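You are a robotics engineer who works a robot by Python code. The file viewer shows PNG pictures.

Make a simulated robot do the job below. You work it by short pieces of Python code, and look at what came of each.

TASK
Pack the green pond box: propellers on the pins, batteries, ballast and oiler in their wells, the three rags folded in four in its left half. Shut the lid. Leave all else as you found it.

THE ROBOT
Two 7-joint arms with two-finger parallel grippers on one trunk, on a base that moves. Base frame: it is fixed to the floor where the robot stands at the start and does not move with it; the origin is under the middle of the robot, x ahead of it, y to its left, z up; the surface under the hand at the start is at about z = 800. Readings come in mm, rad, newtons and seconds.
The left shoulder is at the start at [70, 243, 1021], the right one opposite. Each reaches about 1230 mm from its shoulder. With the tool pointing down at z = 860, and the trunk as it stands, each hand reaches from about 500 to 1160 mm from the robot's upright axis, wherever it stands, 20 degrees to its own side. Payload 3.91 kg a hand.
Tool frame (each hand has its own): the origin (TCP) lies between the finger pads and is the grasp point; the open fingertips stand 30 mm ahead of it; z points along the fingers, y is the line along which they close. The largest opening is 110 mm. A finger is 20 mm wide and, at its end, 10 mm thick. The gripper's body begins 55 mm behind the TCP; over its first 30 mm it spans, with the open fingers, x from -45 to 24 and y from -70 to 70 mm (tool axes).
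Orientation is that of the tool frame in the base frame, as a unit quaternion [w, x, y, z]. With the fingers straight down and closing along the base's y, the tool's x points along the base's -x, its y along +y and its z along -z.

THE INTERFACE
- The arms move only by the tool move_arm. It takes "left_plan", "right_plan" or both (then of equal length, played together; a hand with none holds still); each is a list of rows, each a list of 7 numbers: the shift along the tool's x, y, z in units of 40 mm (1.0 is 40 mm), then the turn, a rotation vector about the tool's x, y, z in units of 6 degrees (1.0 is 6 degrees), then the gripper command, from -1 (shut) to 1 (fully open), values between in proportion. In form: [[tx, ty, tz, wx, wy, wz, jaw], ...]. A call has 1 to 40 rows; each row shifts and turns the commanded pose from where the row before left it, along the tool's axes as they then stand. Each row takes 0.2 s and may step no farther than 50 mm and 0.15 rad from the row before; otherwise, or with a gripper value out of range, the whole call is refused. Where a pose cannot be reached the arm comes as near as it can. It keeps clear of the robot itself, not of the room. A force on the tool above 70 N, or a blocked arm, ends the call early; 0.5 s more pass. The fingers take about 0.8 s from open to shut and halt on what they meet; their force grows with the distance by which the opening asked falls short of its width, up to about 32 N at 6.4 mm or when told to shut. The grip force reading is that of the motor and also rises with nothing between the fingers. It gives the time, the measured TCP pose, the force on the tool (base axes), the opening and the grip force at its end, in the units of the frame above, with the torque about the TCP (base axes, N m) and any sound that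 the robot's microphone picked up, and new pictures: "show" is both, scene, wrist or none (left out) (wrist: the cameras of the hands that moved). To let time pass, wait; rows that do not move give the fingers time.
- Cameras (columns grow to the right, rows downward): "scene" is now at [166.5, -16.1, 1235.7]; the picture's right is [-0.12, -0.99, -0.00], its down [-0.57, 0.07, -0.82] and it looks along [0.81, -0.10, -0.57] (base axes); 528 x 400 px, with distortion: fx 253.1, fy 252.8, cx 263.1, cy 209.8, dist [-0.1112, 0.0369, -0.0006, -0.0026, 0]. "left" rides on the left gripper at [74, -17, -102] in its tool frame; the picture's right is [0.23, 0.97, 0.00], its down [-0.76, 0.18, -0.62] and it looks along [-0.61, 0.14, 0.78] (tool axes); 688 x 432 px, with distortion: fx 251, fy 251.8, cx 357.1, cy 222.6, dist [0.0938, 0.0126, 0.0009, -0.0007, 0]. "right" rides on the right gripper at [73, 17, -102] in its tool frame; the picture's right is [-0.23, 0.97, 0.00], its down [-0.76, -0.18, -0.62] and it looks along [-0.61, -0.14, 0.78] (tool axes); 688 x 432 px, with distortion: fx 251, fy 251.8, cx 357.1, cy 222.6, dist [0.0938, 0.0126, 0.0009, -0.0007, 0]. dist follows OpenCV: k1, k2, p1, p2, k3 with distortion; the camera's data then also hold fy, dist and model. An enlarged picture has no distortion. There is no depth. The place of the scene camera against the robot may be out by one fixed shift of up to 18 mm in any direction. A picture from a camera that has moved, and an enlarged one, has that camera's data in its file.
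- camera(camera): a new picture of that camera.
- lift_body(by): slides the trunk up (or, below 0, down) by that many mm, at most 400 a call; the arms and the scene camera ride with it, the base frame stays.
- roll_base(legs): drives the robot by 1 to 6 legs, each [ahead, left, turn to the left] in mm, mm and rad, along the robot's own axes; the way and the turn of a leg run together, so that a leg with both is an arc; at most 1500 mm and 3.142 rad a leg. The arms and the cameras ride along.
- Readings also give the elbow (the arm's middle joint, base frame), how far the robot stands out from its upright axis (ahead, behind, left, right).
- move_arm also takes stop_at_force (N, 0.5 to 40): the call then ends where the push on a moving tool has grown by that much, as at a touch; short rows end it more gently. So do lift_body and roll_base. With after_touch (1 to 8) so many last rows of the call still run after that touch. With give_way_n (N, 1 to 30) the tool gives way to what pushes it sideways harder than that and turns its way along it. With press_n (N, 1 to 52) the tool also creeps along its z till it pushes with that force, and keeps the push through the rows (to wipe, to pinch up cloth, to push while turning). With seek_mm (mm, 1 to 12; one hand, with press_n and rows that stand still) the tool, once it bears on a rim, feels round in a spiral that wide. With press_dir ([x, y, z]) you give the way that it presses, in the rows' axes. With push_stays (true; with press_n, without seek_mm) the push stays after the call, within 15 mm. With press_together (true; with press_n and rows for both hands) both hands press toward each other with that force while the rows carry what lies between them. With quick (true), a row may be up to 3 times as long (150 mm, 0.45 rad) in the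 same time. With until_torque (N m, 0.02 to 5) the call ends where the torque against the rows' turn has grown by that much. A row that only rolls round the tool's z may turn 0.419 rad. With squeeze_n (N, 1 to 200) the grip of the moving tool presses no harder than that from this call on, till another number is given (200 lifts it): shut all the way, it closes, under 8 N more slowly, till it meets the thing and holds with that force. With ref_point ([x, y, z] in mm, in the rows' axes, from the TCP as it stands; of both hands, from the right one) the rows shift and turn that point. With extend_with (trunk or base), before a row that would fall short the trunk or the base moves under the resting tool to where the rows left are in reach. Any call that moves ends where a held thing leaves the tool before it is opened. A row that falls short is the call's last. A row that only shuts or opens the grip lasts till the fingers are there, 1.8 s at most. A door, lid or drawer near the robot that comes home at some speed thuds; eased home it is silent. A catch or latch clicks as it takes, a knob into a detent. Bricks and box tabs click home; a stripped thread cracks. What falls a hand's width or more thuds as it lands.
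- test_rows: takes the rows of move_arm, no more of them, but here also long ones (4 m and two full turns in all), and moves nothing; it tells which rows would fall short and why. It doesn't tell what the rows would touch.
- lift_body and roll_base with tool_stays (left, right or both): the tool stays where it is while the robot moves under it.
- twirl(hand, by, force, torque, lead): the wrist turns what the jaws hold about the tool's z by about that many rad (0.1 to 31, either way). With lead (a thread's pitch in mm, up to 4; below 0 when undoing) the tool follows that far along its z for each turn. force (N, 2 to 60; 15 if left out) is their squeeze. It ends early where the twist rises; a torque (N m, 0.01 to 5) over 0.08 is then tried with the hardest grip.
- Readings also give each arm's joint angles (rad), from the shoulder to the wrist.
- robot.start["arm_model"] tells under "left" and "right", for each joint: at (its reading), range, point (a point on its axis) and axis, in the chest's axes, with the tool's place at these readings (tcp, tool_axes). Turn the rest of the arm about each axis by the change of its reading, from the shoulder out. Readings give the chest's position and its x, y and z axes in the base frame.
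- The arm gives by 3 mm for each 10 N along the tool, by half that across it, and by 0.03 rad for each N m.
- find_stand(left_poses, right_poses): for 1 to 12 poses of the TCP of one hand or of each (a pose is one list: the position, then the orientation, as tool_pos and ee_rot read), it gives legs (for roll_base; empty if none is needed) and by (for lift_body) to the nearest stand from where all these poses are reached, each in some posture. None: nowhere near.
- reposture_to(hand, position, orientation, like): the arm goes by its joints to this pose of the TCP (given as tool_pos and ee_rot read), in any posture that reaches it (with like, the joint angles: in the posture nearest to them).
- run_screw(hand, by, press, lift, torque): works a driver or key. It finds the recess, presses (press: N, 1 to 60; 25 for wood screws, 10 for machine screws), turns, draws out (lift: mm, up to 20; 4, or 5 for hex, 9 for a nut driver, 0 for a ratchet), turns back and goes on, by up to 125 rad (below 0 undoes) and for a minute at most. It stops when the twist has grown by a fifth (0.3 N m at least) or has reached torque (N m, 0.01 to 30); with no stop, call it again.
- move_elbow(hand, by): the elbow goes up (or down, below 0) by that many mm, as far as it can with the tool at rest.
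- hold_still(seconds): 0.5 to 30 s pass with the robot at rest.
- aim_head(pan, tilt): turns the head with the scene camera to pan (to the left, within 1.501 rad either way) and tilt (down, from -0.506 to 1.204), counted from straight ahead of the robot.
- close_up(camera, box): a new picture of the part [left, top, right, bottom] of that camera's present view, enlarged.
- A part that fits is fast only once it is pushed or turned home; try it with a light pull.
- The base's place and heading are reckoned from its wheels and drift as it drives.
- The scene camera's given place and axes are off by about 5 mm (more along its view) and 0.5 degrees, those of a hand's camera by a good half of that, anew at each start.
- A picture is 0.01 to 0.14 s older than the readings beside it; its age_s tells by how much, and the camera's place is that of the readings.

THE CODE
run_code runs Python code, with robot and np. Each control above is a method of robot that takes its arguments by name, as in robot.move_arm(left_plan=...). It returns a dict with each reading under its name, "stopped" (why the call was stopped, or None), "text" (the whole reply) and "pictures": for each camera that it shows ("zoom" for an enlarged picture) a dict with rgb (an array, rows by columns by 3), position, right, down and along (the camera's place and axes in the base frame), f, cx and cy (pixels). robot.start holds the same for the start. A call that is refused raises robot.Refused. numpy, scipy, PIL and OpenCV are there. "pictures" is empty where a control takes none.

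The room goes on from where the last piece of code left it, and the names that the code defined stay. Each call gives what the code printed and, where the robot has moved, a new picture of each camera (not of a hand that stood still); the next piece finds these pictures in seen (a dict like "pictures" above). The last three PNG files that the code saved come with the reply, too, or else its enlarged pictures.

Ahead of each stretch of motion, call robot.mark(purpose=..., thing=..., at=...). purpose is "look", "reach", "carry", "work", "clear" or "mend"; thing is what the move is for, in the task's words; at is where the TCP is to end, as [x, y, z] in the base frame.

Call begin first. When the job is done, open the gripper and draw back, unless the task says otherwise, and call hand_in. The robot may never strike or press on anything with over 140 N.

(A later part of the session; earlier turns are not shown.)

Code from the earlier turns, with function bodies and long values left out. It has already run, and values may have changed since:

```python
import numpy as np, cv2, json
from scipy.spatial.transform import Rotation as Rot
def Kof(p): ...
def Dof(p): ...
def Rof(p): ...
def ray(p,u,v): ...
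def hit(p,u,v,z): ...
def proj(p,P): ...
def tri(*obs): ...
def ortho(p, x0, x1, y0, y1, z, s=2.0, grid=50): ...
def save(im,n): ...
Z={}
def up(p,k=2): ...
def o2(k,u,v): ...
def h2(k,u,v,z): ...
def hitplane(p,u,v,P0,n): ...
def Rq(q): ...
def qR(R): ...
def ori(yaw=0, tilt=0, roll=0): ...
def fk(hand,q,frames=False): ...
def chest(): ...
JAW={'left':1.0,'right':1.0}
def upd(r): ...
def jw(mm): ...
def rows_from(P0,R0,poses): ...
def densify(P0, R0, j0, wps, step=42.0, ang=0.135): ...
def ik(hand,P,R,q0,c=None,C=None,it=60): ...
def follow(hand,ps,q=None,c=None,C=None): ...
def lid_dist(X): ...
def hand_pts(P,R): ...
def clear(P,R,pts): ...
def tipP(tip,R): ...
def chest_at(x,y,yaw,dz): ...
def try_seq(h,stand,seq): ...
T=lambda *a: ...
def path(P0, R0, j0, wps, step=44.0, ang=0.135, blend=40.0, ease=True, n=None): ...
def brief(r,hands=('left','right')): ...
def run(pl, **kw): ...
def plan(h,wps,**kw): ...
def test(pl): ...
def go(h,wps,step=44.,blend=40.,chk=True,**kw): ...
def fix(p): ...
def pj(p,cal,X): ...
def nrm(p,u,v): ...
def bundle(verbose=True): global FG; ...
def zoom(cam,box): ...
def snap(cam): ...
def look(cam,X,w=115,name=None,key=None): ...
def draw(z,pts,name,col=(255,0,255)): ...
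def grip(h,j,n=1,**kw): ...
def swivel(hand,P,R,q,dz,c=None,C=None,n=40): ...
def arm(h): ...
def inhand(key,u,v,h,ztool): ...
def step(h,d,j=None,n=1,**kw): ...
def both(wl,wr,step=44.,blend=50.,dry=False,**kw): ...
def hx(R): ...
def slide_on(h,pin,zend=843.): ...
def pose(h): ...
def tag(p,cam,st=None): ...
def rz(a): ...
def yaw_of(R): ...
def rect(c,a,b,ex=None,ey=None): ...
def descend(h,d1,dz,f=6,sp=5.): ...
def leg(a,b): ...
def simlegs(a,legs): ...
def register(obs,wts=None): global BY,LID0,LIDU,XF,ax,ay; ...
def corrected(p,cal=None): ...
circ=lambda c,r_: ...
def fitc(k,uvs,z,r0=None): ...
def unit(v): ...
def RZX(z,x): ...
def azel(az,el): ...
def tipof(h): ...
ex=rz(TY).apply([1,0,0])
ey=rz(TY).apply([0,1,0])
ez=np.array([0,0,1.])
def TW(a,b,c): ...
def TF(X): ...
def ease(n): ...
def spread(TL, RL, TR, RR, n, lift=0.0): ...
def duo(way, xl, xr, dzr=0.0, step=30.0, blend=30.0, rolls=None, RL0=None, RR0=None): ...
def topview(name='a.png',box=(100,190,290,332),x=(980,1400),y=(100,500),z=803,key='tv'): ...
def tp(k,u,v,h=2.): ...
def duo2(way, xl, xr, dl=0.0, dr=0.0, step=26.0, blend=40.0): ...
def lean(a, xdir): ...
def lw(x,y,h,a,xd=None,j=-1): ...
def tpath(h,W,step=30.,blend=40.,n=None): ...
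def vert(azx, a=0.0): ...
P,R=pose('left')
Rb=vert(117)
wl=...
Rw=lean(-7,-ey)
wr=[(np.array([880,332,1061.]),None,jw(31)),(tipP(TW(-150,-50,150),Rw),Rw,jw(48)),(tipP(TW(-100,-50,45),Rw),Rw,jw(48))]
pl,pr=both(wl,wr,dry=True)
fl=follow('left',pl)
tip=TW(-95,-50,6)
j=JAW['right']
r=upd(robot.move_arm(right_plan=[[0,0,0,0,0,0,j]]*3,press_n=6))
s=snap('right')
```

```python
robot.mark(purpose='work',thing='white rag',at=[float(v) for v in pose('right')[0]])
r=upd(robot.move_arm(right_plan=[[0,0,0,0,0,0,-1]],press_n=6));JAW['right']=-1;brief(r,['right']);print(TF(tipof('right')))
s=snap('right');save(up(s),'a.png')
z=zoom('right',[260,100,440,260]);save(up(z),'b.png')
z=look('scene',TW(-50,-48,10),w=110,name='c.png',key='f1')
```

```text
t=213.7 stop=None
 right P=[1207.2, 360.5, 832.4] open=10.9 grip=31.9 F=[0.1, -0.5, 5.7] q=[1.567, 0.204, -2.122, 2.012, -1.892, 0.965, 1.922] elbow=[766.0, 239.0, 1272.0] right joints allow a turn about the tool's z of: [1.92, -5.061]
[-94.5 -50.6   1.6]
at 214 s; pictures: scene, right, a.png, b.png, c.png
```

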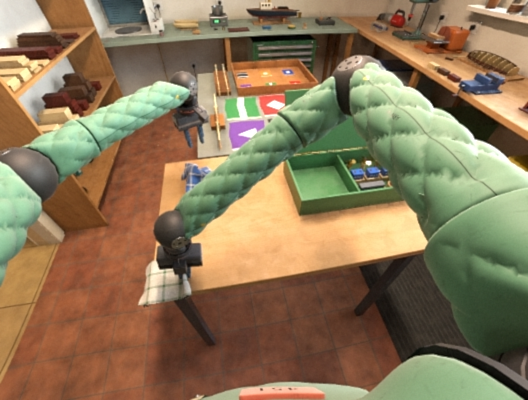

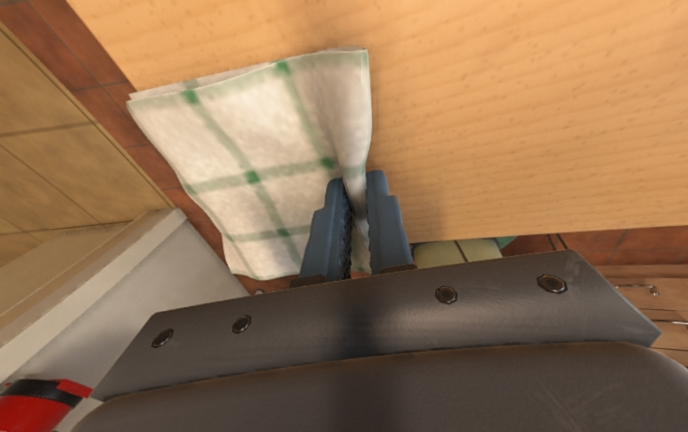

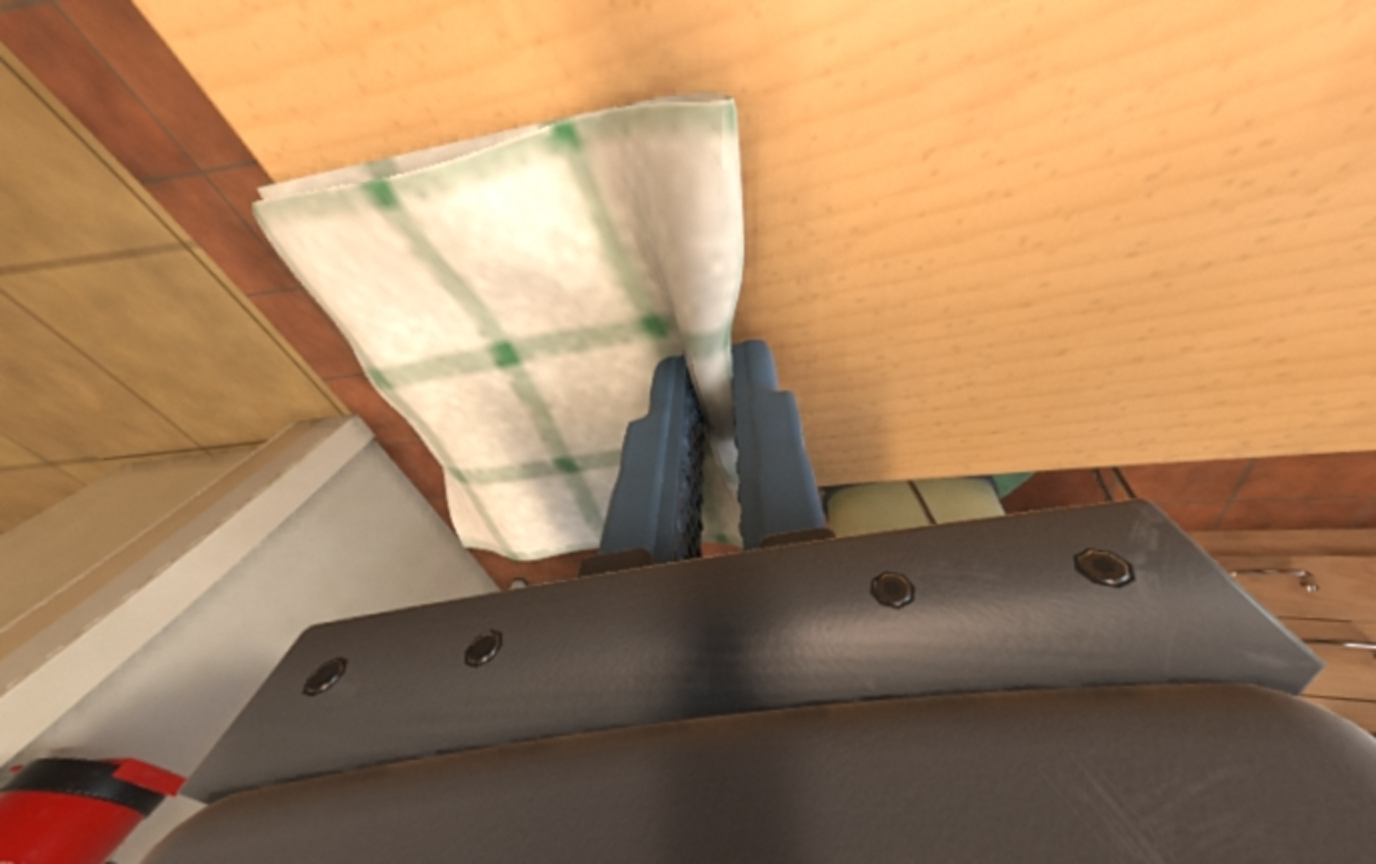

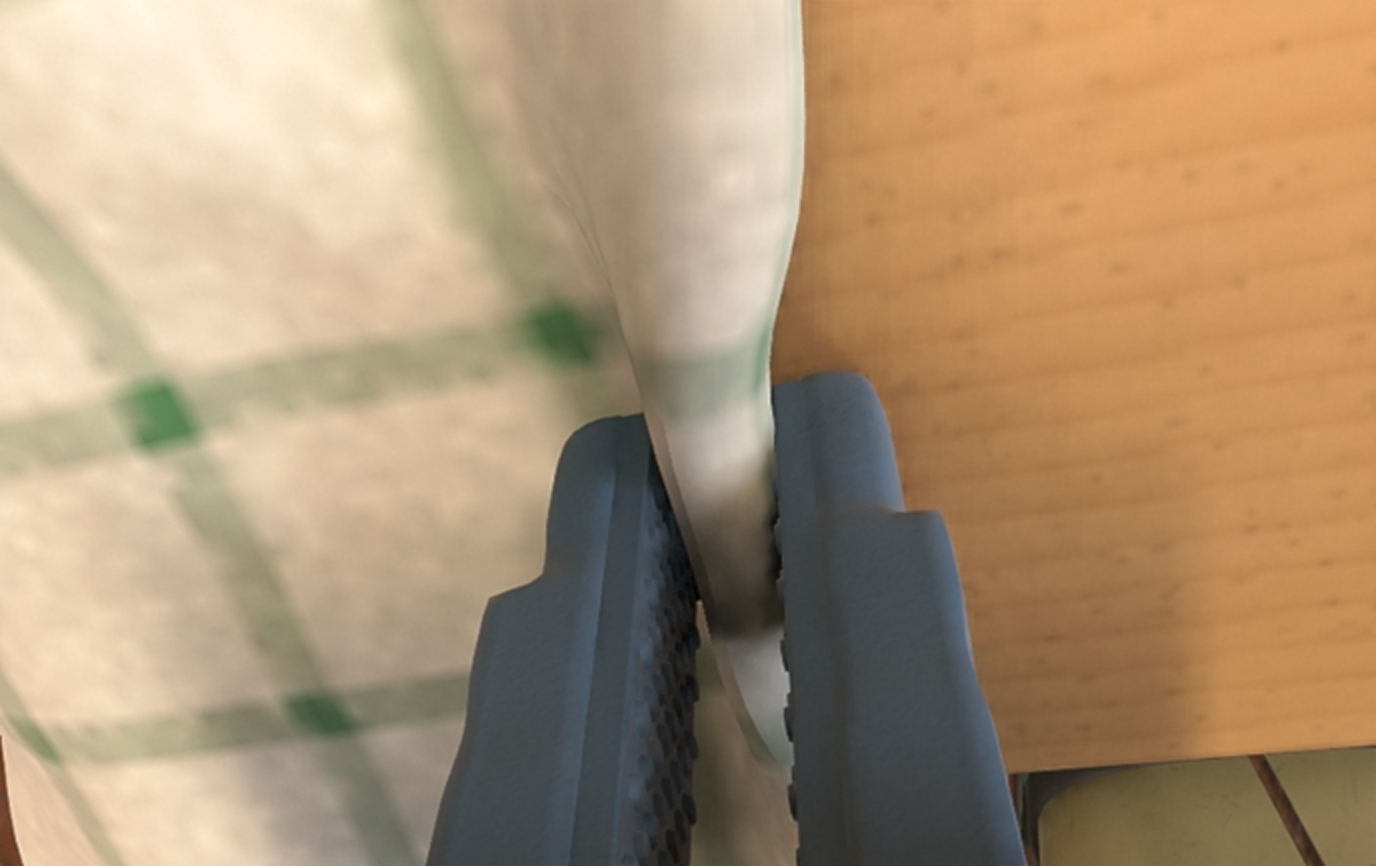

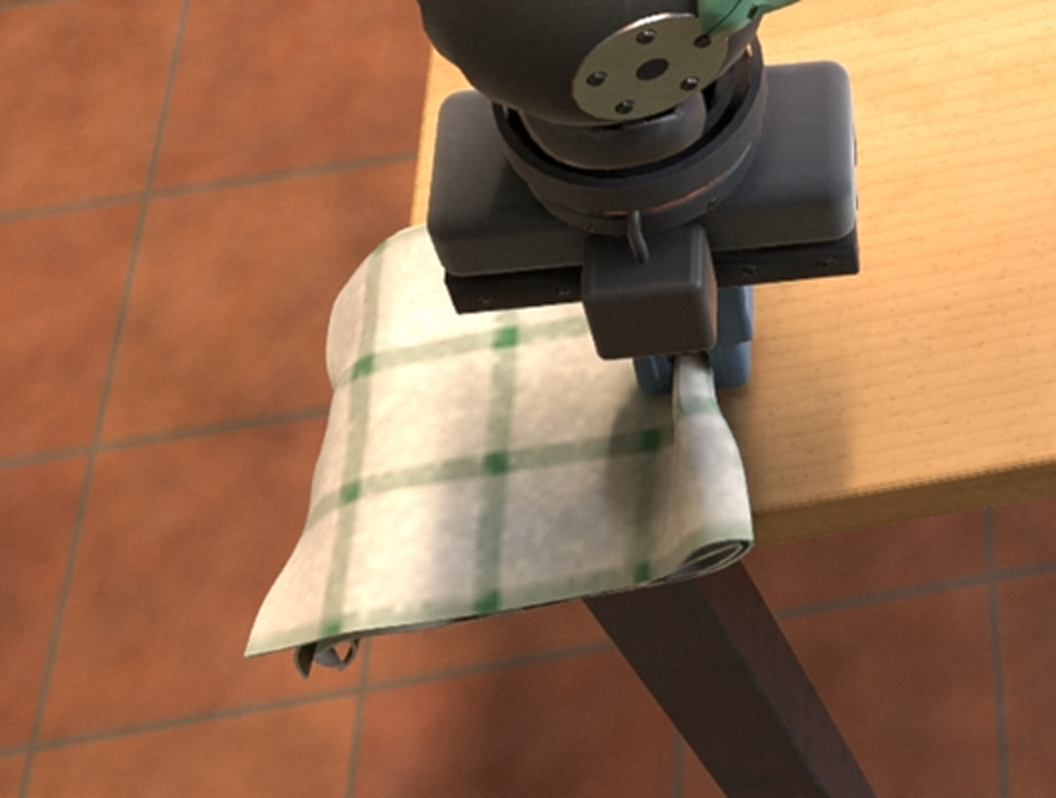

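```python
Rl=lean(-14,-ey)
W=[(TW(-100,-54,70),Rw,-1),(TW(-150,-85,190),Rw,-1),(np.array([1000,190,1062.]),lean(-10,-ey),-1),(np.array([785,58,1058.]),Rl,-1)]
ps=tpath('right',W,step=34,blend=60)
robot.mark(purpose='carry',thing='white rag',at=[float(v) for v in ps[-1][0]])
f=follow('right',ps);print([clear(p[0],p[1],x[2]) for p,x in list(zip(ps,f))[-5:]])
if test({'right':ps}): r=run({'right':ps})
s=snap('right');save(up(s),'a.png');Z['r1']=s
z=look('scene',np.array([780,58,940.]),w=130,name='b.png',key='f1')
```

```text
[(131, 187, 225), (117, 171, 211), (103, 156, 199), (89, 141, 186), (82, 134, 180)]
21 rows: every row is in reach
t=219.1 stop=None
 right P=[776.6, 58.6, 1085.1] open=3.5 grip=32.5 F=[0.0, -0.3, 0.3] q=[1.838, 0.99, -1.953, 1.78, -1.281, 1.218, 0.721] elbow=[394.0, 428.0, 1366.0] right joints allow a turn about the tool's z of: [2.443, -3.665]
at 220 s; pictures: scene, right, a.png, b.png
```

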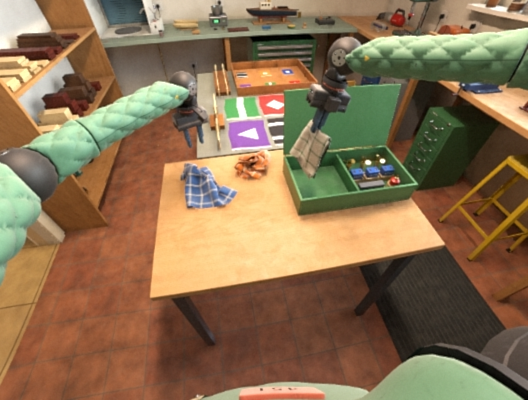

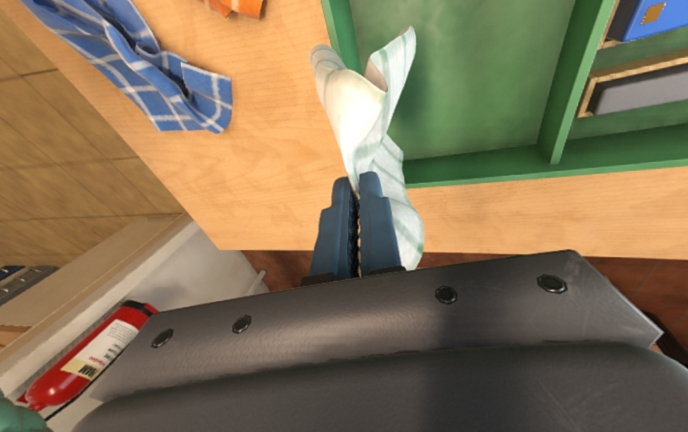

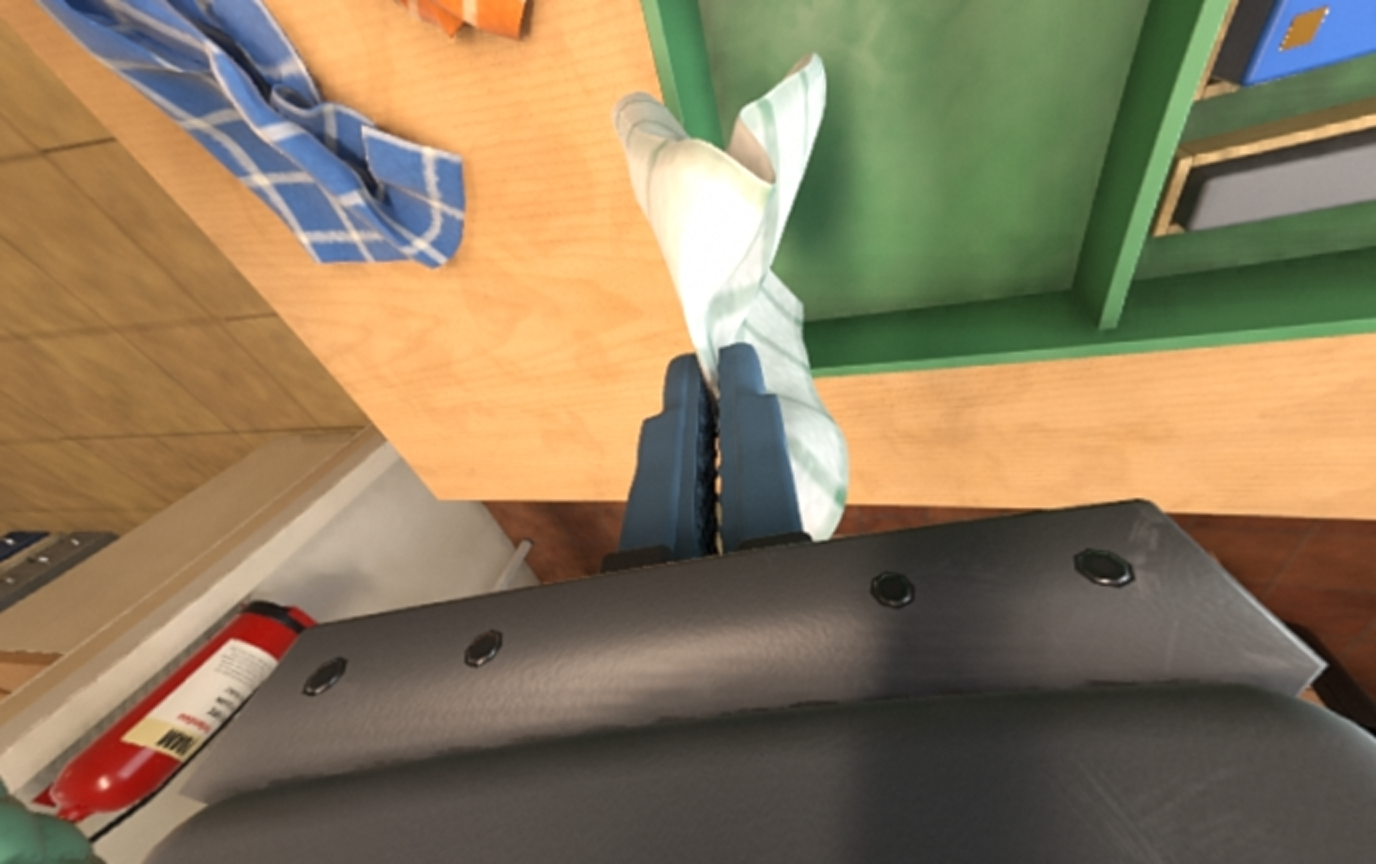

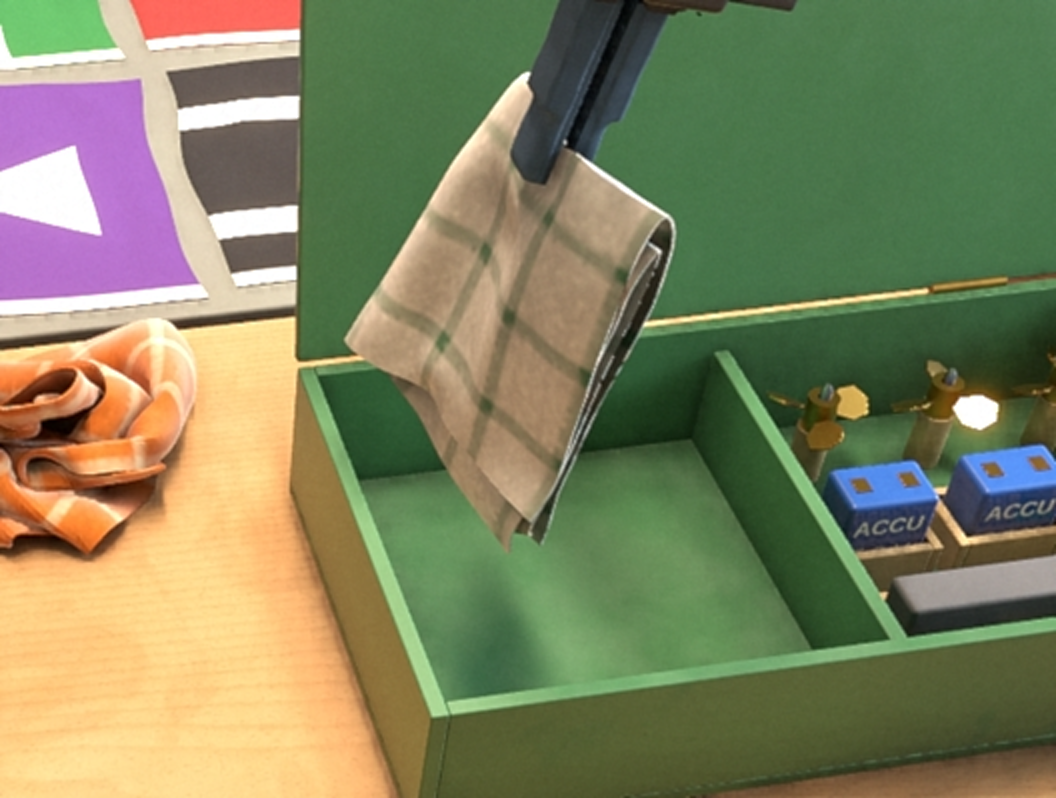

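```python
print(T(('f1',347,343),('r1',622,100)))
print(np.round(h2('r1',817,55,915),1),np.round(h2('r1',817,55,930),1))
print(np.round(hitplane(*o2('f1',510,550),np.array([0,125,0.]),np.array([0,1.,0])),1),np.round(hitplane(*o2('f1',541,543),np.array([0,125,0.]),np.array([0,1.,0])),1))
print('box',np.round(h2('f1',318,374,880)),np.round(h2('f1',449,705,880)),np.round(h2('f1',716,352,872)),np.round(h2('f1',888,636,872)),np.round(h2('f1',693,440,809)),np.round(h2('r1',1072,289,809)))
s=snap('left');save(up(s),'a.png');Z['l1']=s
print(tipof('right'))
```

```text
(array([842.6,   2. , 940.6]), [0.1, 0.1])
[767.2   2.2 915. ] [765.8   1.  930. ]
[795.4 125.  921.9] [782.6 125.  924.4]
box [842. -56. 880.] [826. 171. 880.] [638. -59. 872.] [626. 146. 872.] [634. -67. 809.] [620. 158. 809.]
[ 783.9   59.4 1056. ]
at 220 s; pictures: a.png
```

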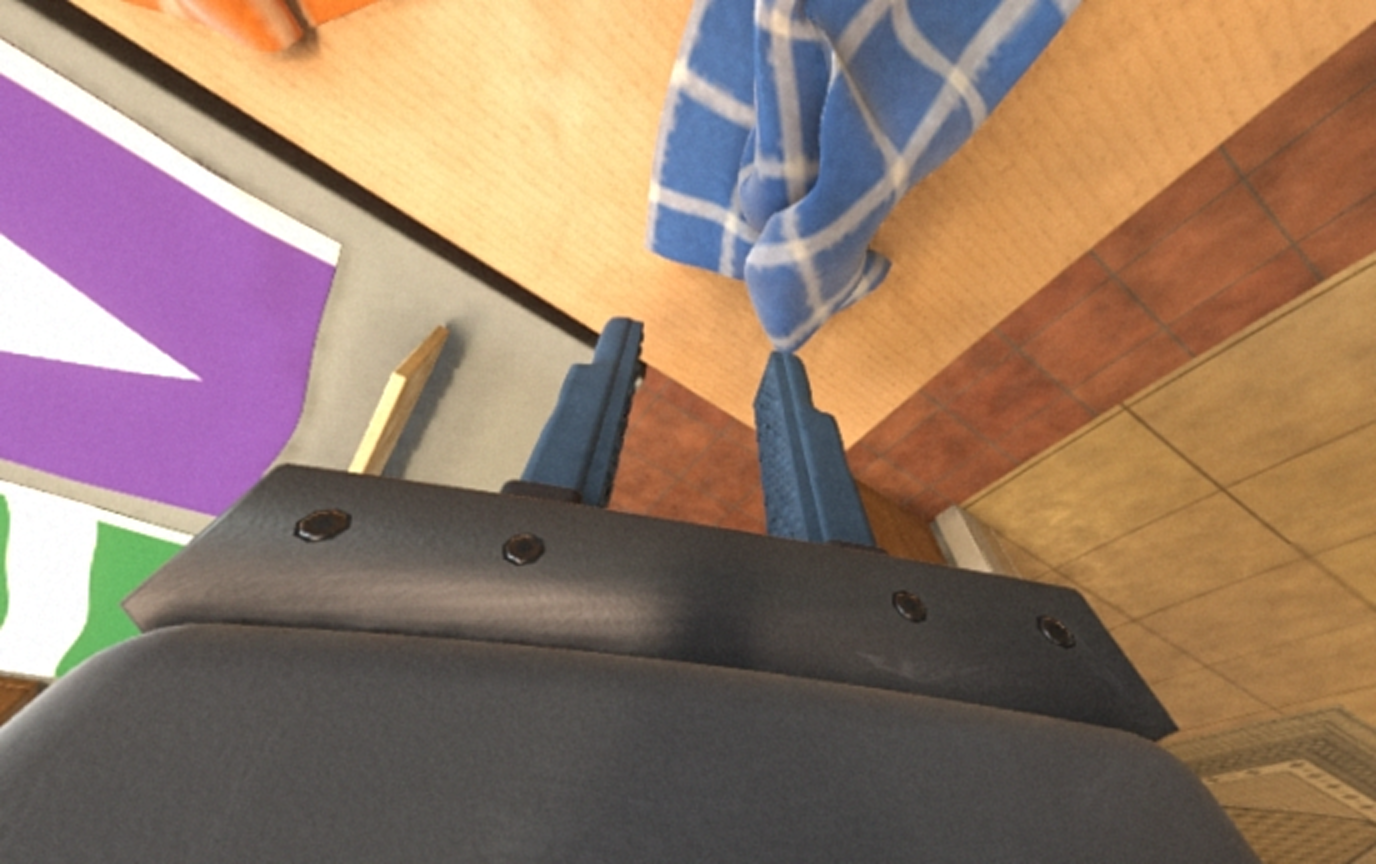

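```python
W=[(np.array([758,58,1010.]),lean(-26,-ey),-1),(np.array([756,58,955.]),lean(-36,-ey),-1)]
ps=tpath('right',W,step=22,blend=30)
robot.mark(purpose='carry',thing='white rag',at=[float(v) for v in ps[-1][0]])
f=follow('right',ps);print([clear(p[0],p[1],x[2]) for p,x in list(zip(ps,f))[-5:]])
if test({'right':ps}): r=run({'right':ps})
s=snap('right');save(up(s),'a.png');Z['r1']=s
z=look('scene',np.array([760,58,890.]),w=110,name='b.png',key='f1')
```

```text
[(66, 124, 157), (61, 120, 142), (57, 115, 131), (52, 111, 123), (49, 109, 120)]
6 rows: every row is in reach
t=222.1 stop=None
 right P=[738.3, 56.8, 979.9] open=3.5 grip=32.5 F=[0.0, 0.1, 1.4] q=[1.576, 1.093, -1.861, 1.677, -0.991, 0.974, 0.337] elbow=[359.9, 463.0, 1284.0] right joints allow a turn about the tool's z of: [2.967, -3.316]
at 223 s; pictures: scene, right, a.png, b.png
```

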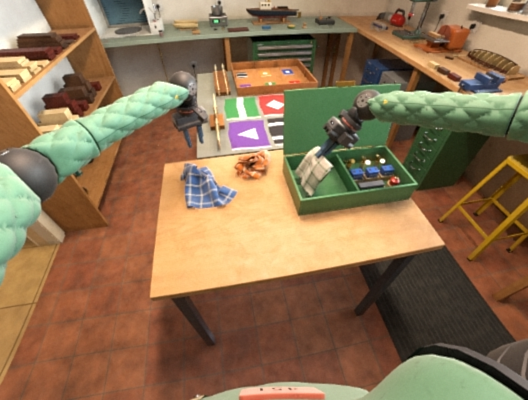

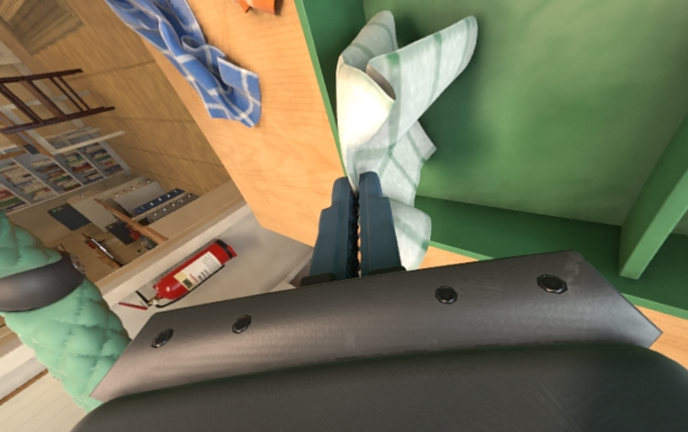

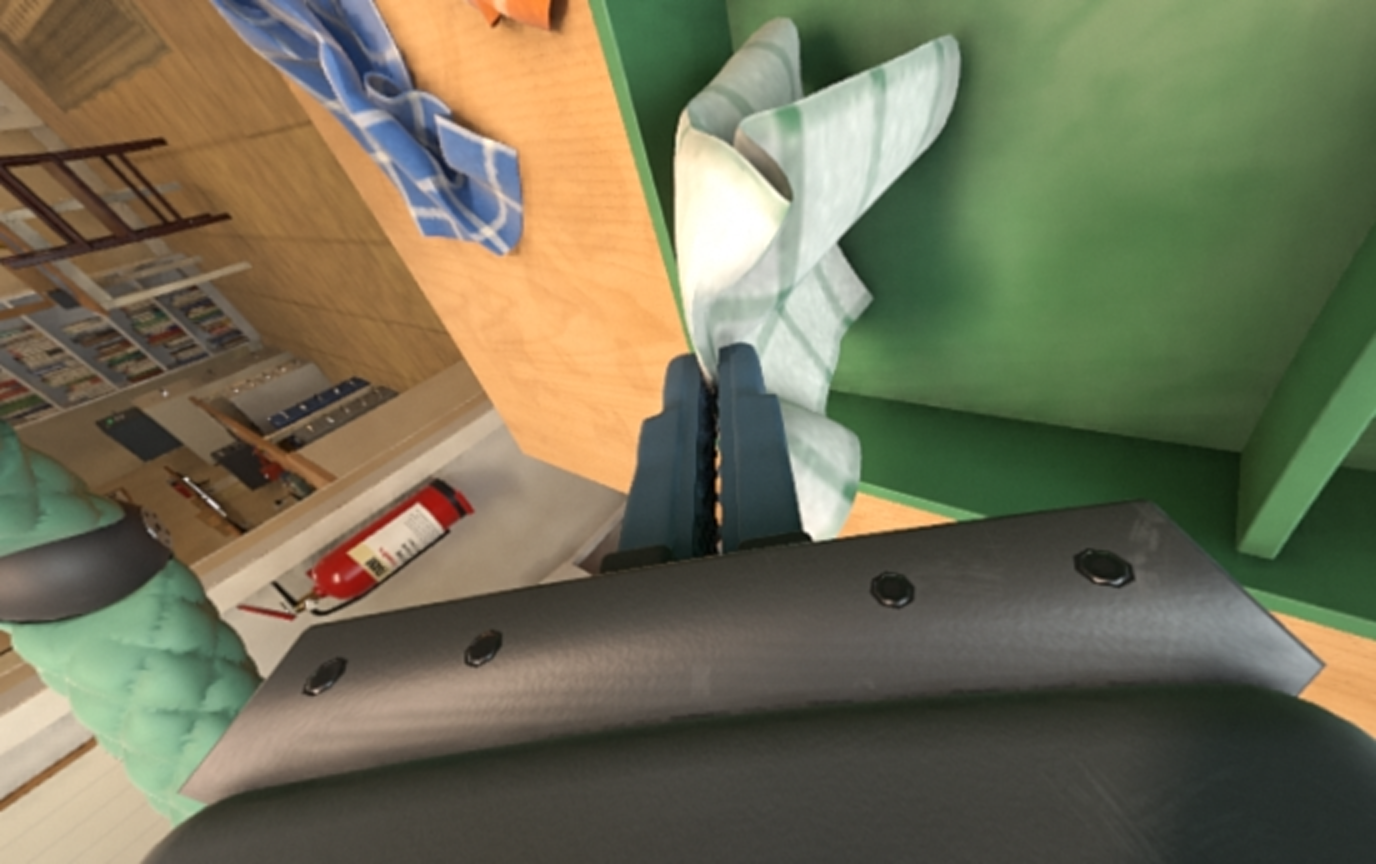

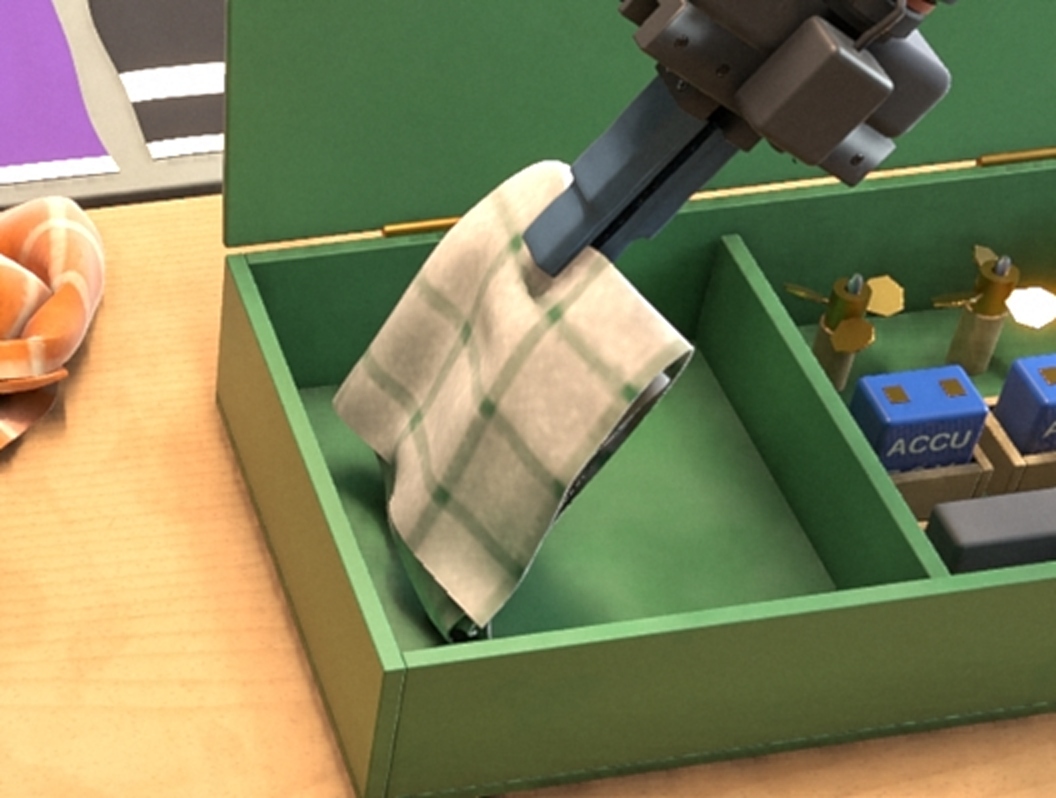

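```python
print(T(('f1',333,404),('r1',785,20)))
for z_ in(812,825,840): print(z_,np.round(h2('r1',952,37,z_),1),np.round(h2('r1',872,298,z_),1),np.round(h2('f1',490,640,z_),1),np.round(h2('f1',448,640,z_),1))
z=zoom('right',[330,0,510,180]);save(up(z),'a.png')
```

```text
(array([805.9, -12.9, 831.7]), [6.2, 6.2])
812 [745.8   5.8 812. ] [769.5 103.1 812. ] [770.1 104.  812. ] [786.4 102.1 812. ]
825 [741.8   4.3 825. ] [764.2  96.3 825. ] [774.9 116.  825. ] [790.9 114.1 825. ]
840 [737.2   2.5 840. ] [758.   88.5 840. ] [780.5 129.8 840. ] [796.1 127.9 840. ]
at 223 s; pictures: a.png
```

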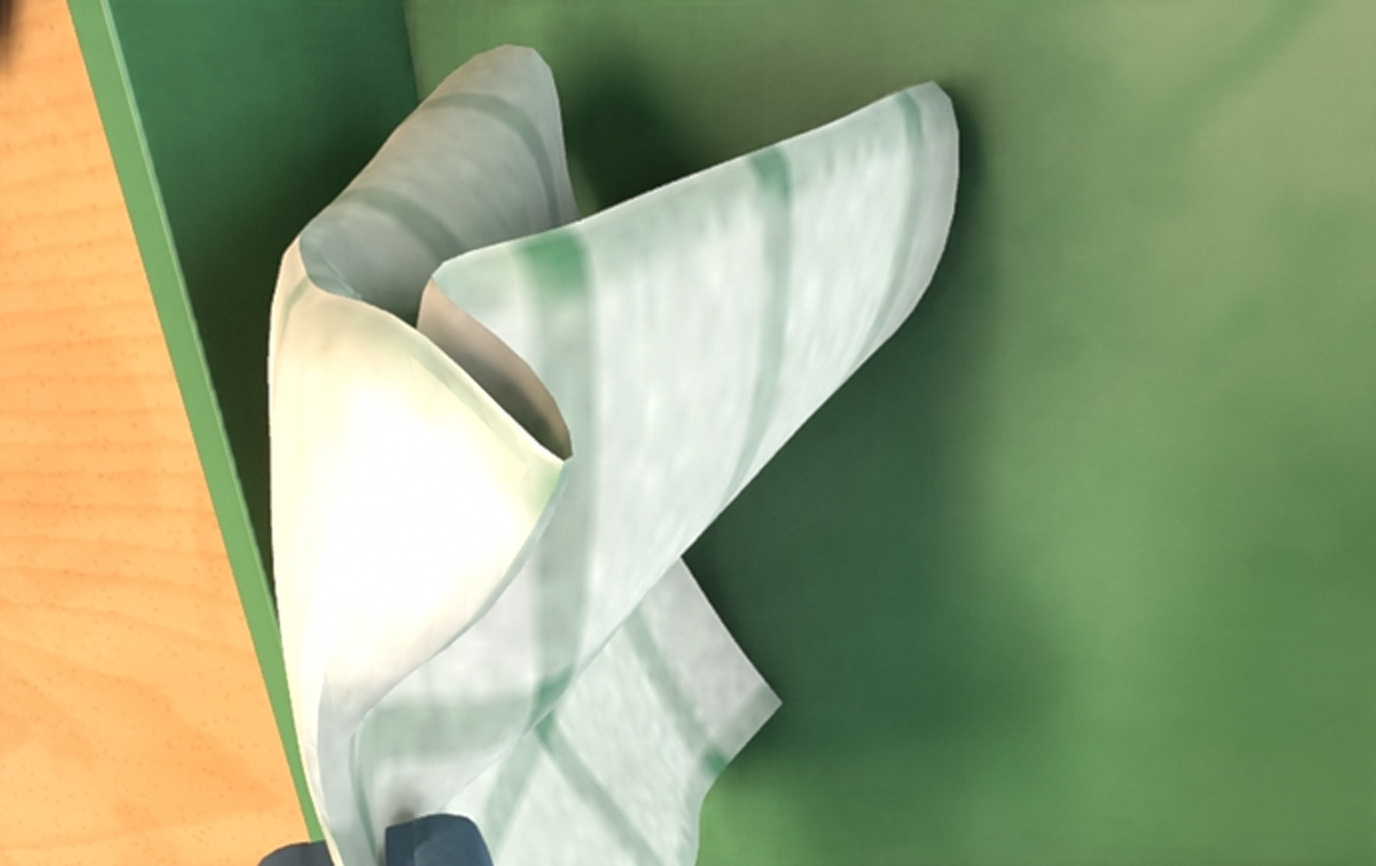

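```python
W=[(np.array([785,58,968.]),lean(-28,-ey),-1),(np.array([816,58,964.]),lean(-20,-ey),-1),(np.array([808,58,946.]),lean(-22,-ey),-1),(np.array([765,56,934.]),lean(-30,-ey),-1)]
ps=tpath('right',W,step=14,blend=10)
robot.mark(purpose='carry',thing='white rag',at=[float(v) for v in ps[-1][0]])
if test({'right':ps}): r=run({'right':ps})
s=snap('right');save(up(s),'a.png');Z['r1']=s
z=look('scene',np.array([760,58,870.]),w=100,name='b.png',key='f1')
```

```text
10 rows: every row is in reach
t=225.3 stop=None
 right P=[750.7, 55.0, 959.9] open=3.5 grip=31.5 F=[0.0, -0.2, 1.1] q=[1.592, 1.047, -1.902, 1.679, -1.101, 0.984, 0.431] elbow=[376.0, 443.0, 1290.0] right joints allow a turn about the tool's z of: [2.793, -3.491]
at 226 s; pictures: scene, right, a.png, b.png
```

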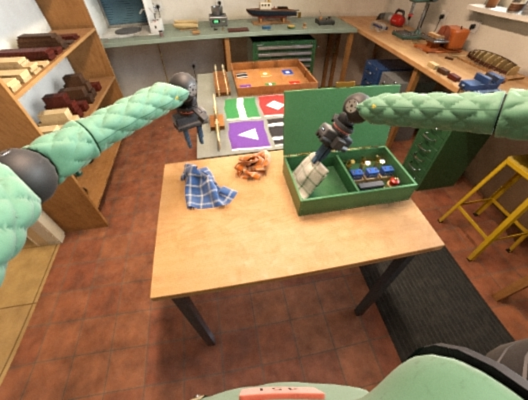

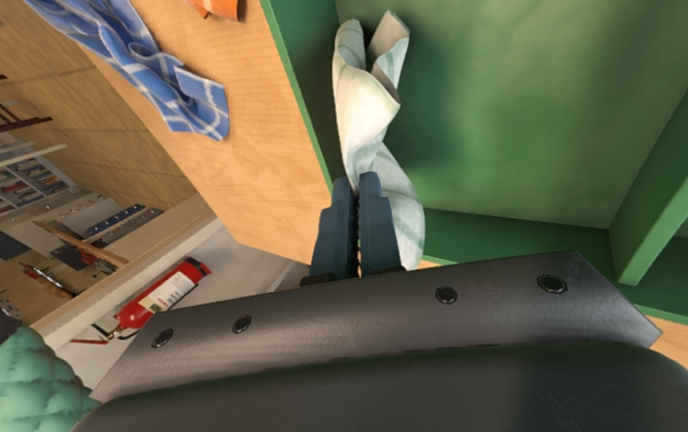

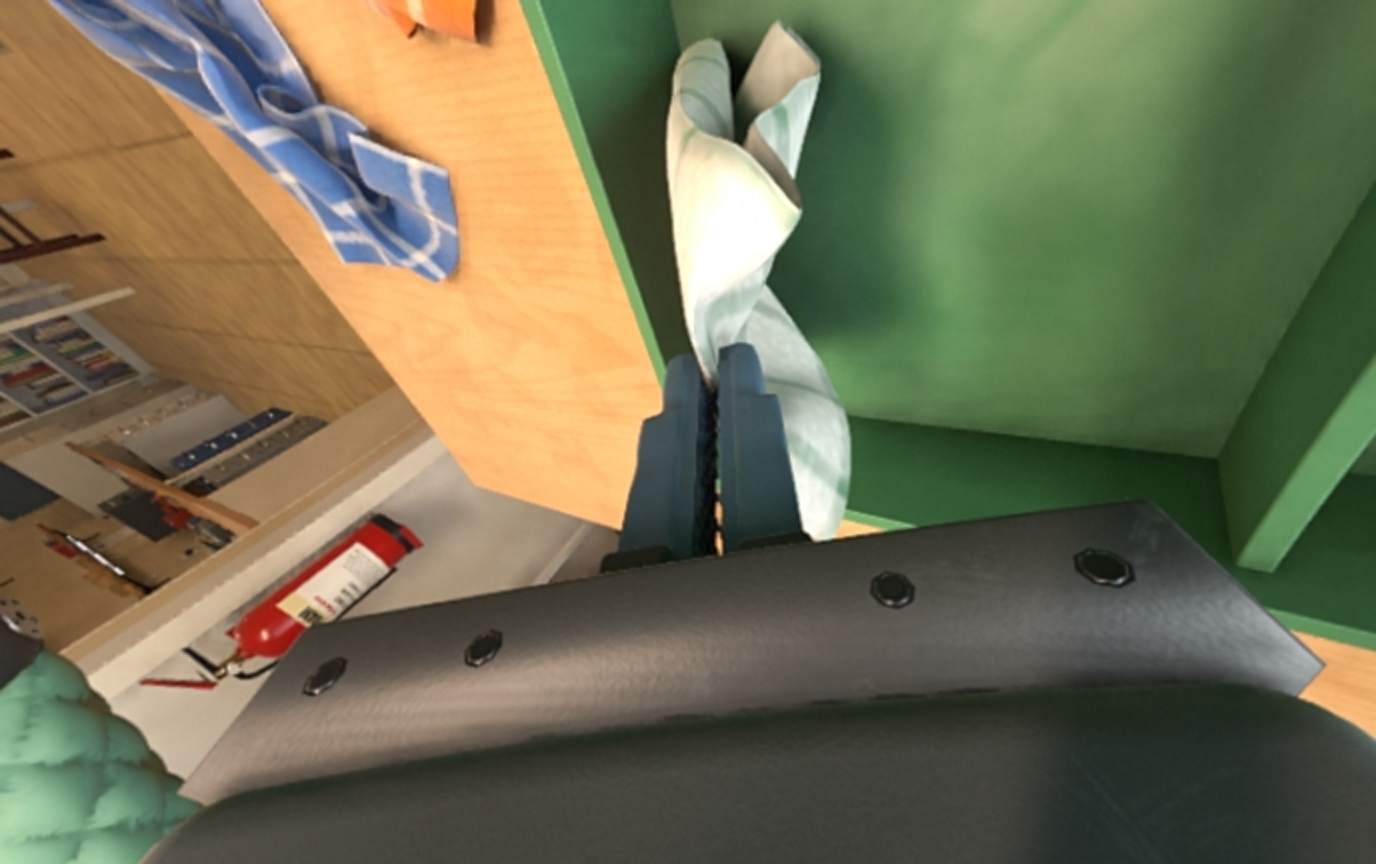

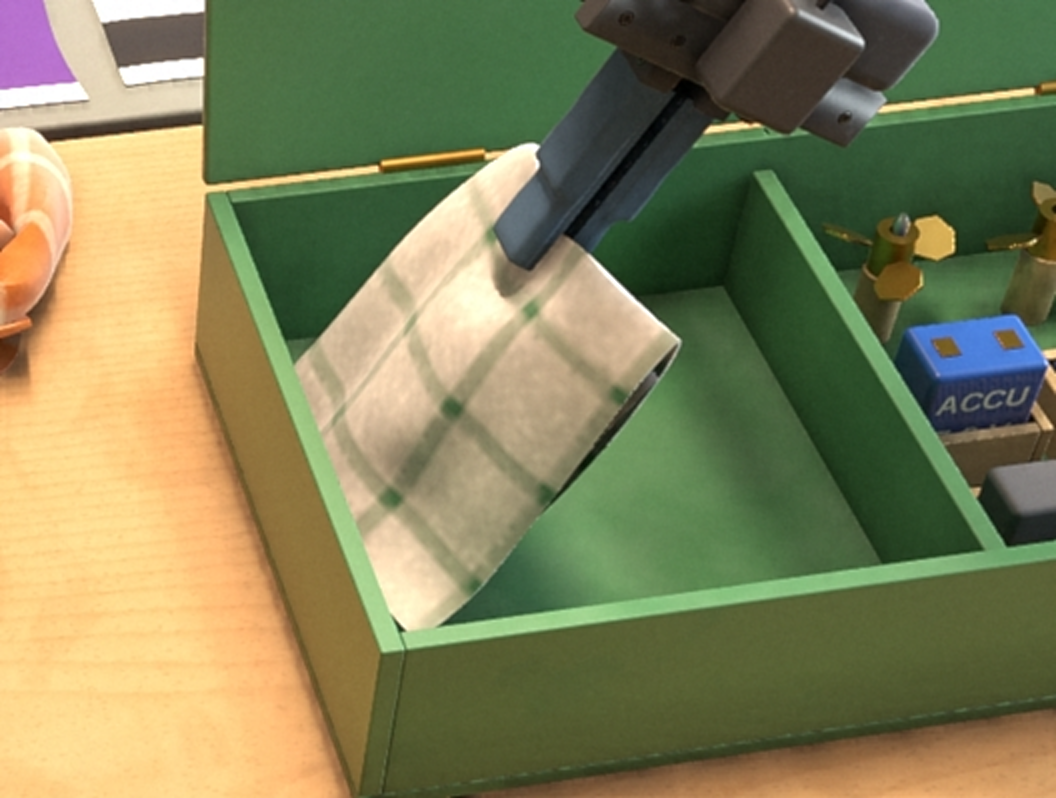

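```python
W=[(np.array([730,54,892.]),lean(-28,-ey),-1),(np.array([698,53,856.]),lean(-20,-ey),-1),(np.array([680,52,830.]),lean(-10,-ey),-1)]
ps=tpath('right',W,step=18,blend=20)
robot.mark(purpose='carry',thing='white rag',at=[float(v) for v in ps[-1][0]])
f=follow('right',ps);print([clear(p[0],p[1],x[2]) for p,x in list(zip(ps,f))[-3:]])
if test({'right':ps}): r=run({'right':ps})
s=snap('right');save(up(s),'a.png');Z['r1']=s
z=look('scene',np.array([740,58,850.]),w=100,name='b.png',key='f1')
```

```text
[(35, 93, 106), (34, 91, 105), (34, 90, 104)]
9 rows: every row is in reach
t=227.7 stop=None
 right P=[674.2, 50.4, 859.0] open=3.9 grip=32.1 F=[0.4, -0.3, 2.1] q=[1.613, 1.0, -2.091, 1.616, -1.414, 0.979, 0.545] elbow=[390.0, 425.0, 1289.0] right joints allow a turn about the tool's z of: [2.618, -3.491]
at 228 s; pictures: scene, right, a.png, b.png
```

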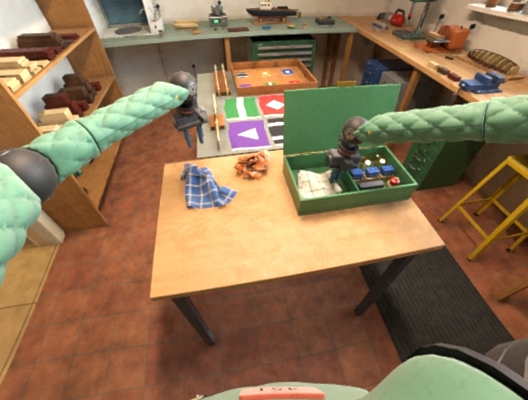

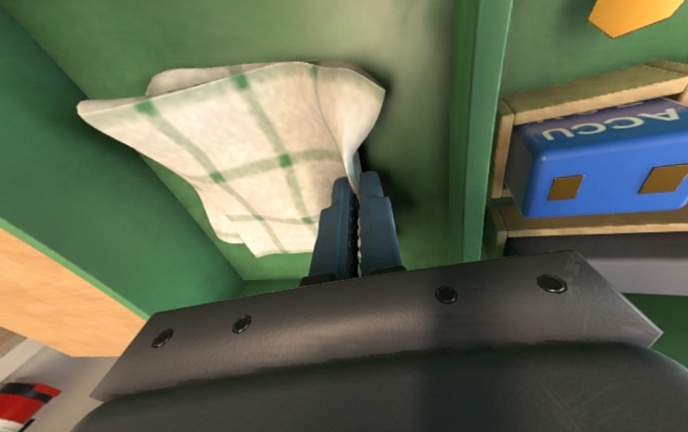

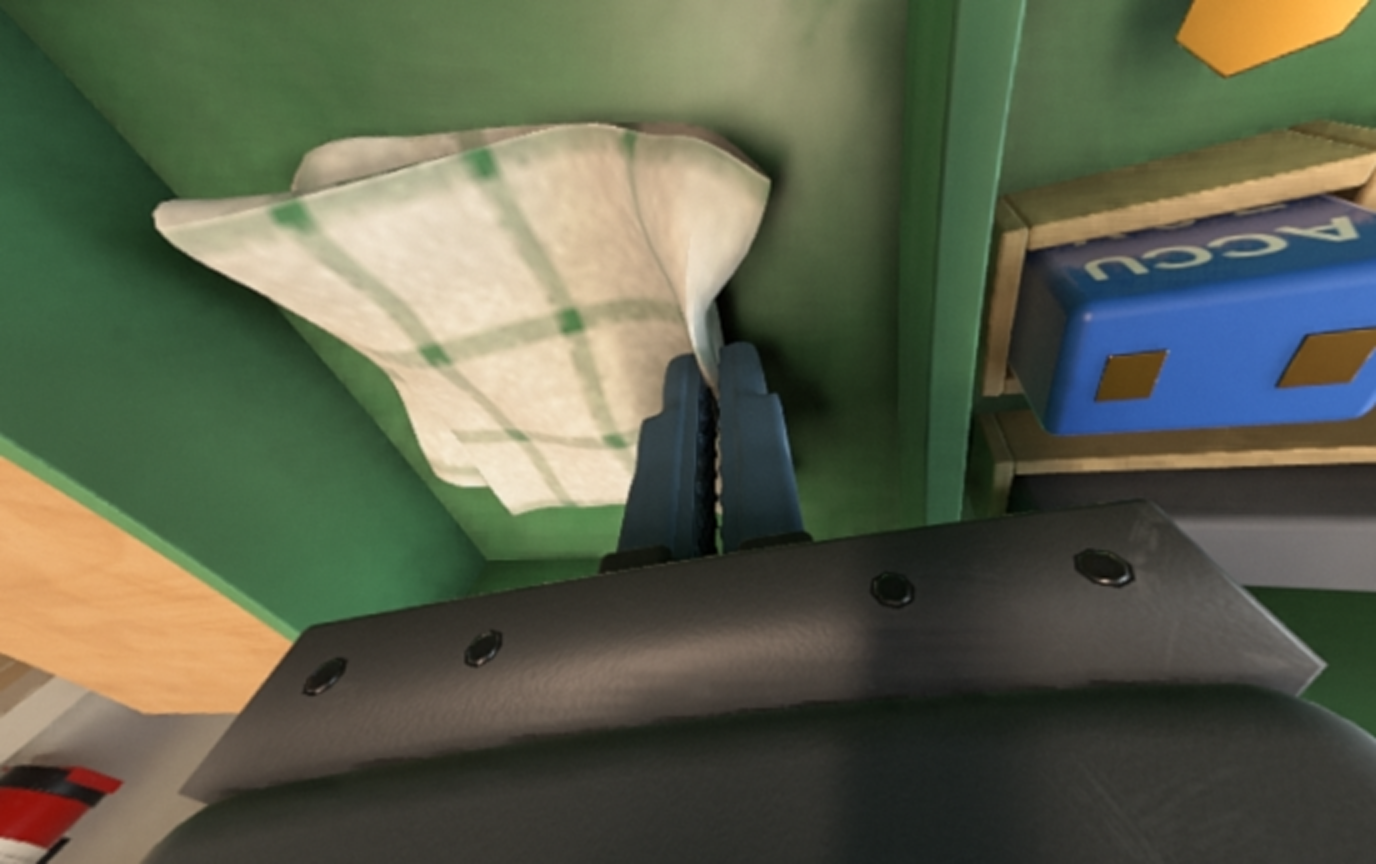

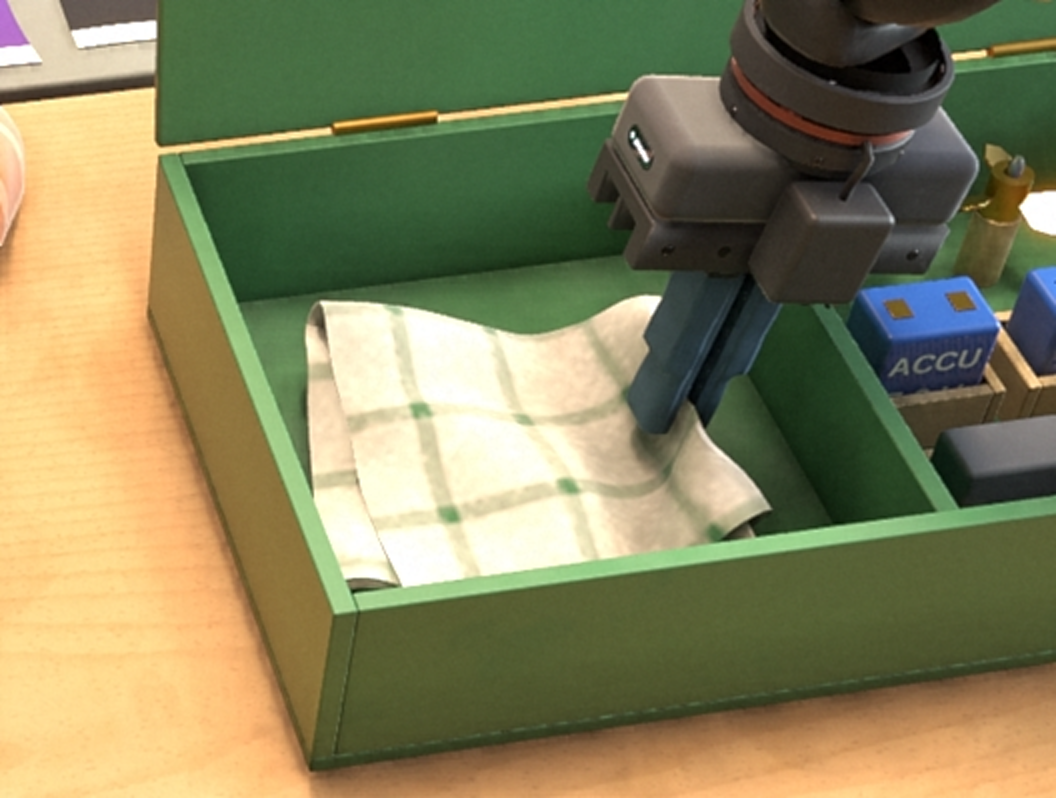

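```python
z=zoom('right',[60,30,280,170]);save(up(z),'a.png');Z['r2']=z
z=look('scene',np.array([790,30,825.]),w=50,name='b.png',key='f2')
z=look('left',np.array([790,30,825.]),w=150,name='c.png',key='l2')
print(T(('f1',320,303),('r1',157,212)))
print(np.round(h2('r1',305,160,815),1),np.round(h2('r1',770,180,815),1),np.round(h2('r1',514,514,815),1),np.round(h2('r1',445,483,812),1))
```

```text
(array([796.8,  -8.3, 847.1]), [0.2, 0.2])
[785.2 -12.1 815. ] [661.2   4.6 815. ] [790.4 127.7 815. ] [818.3 110.7 812. ]
at 228 s; pictures: a.png, b.png, c.png
```

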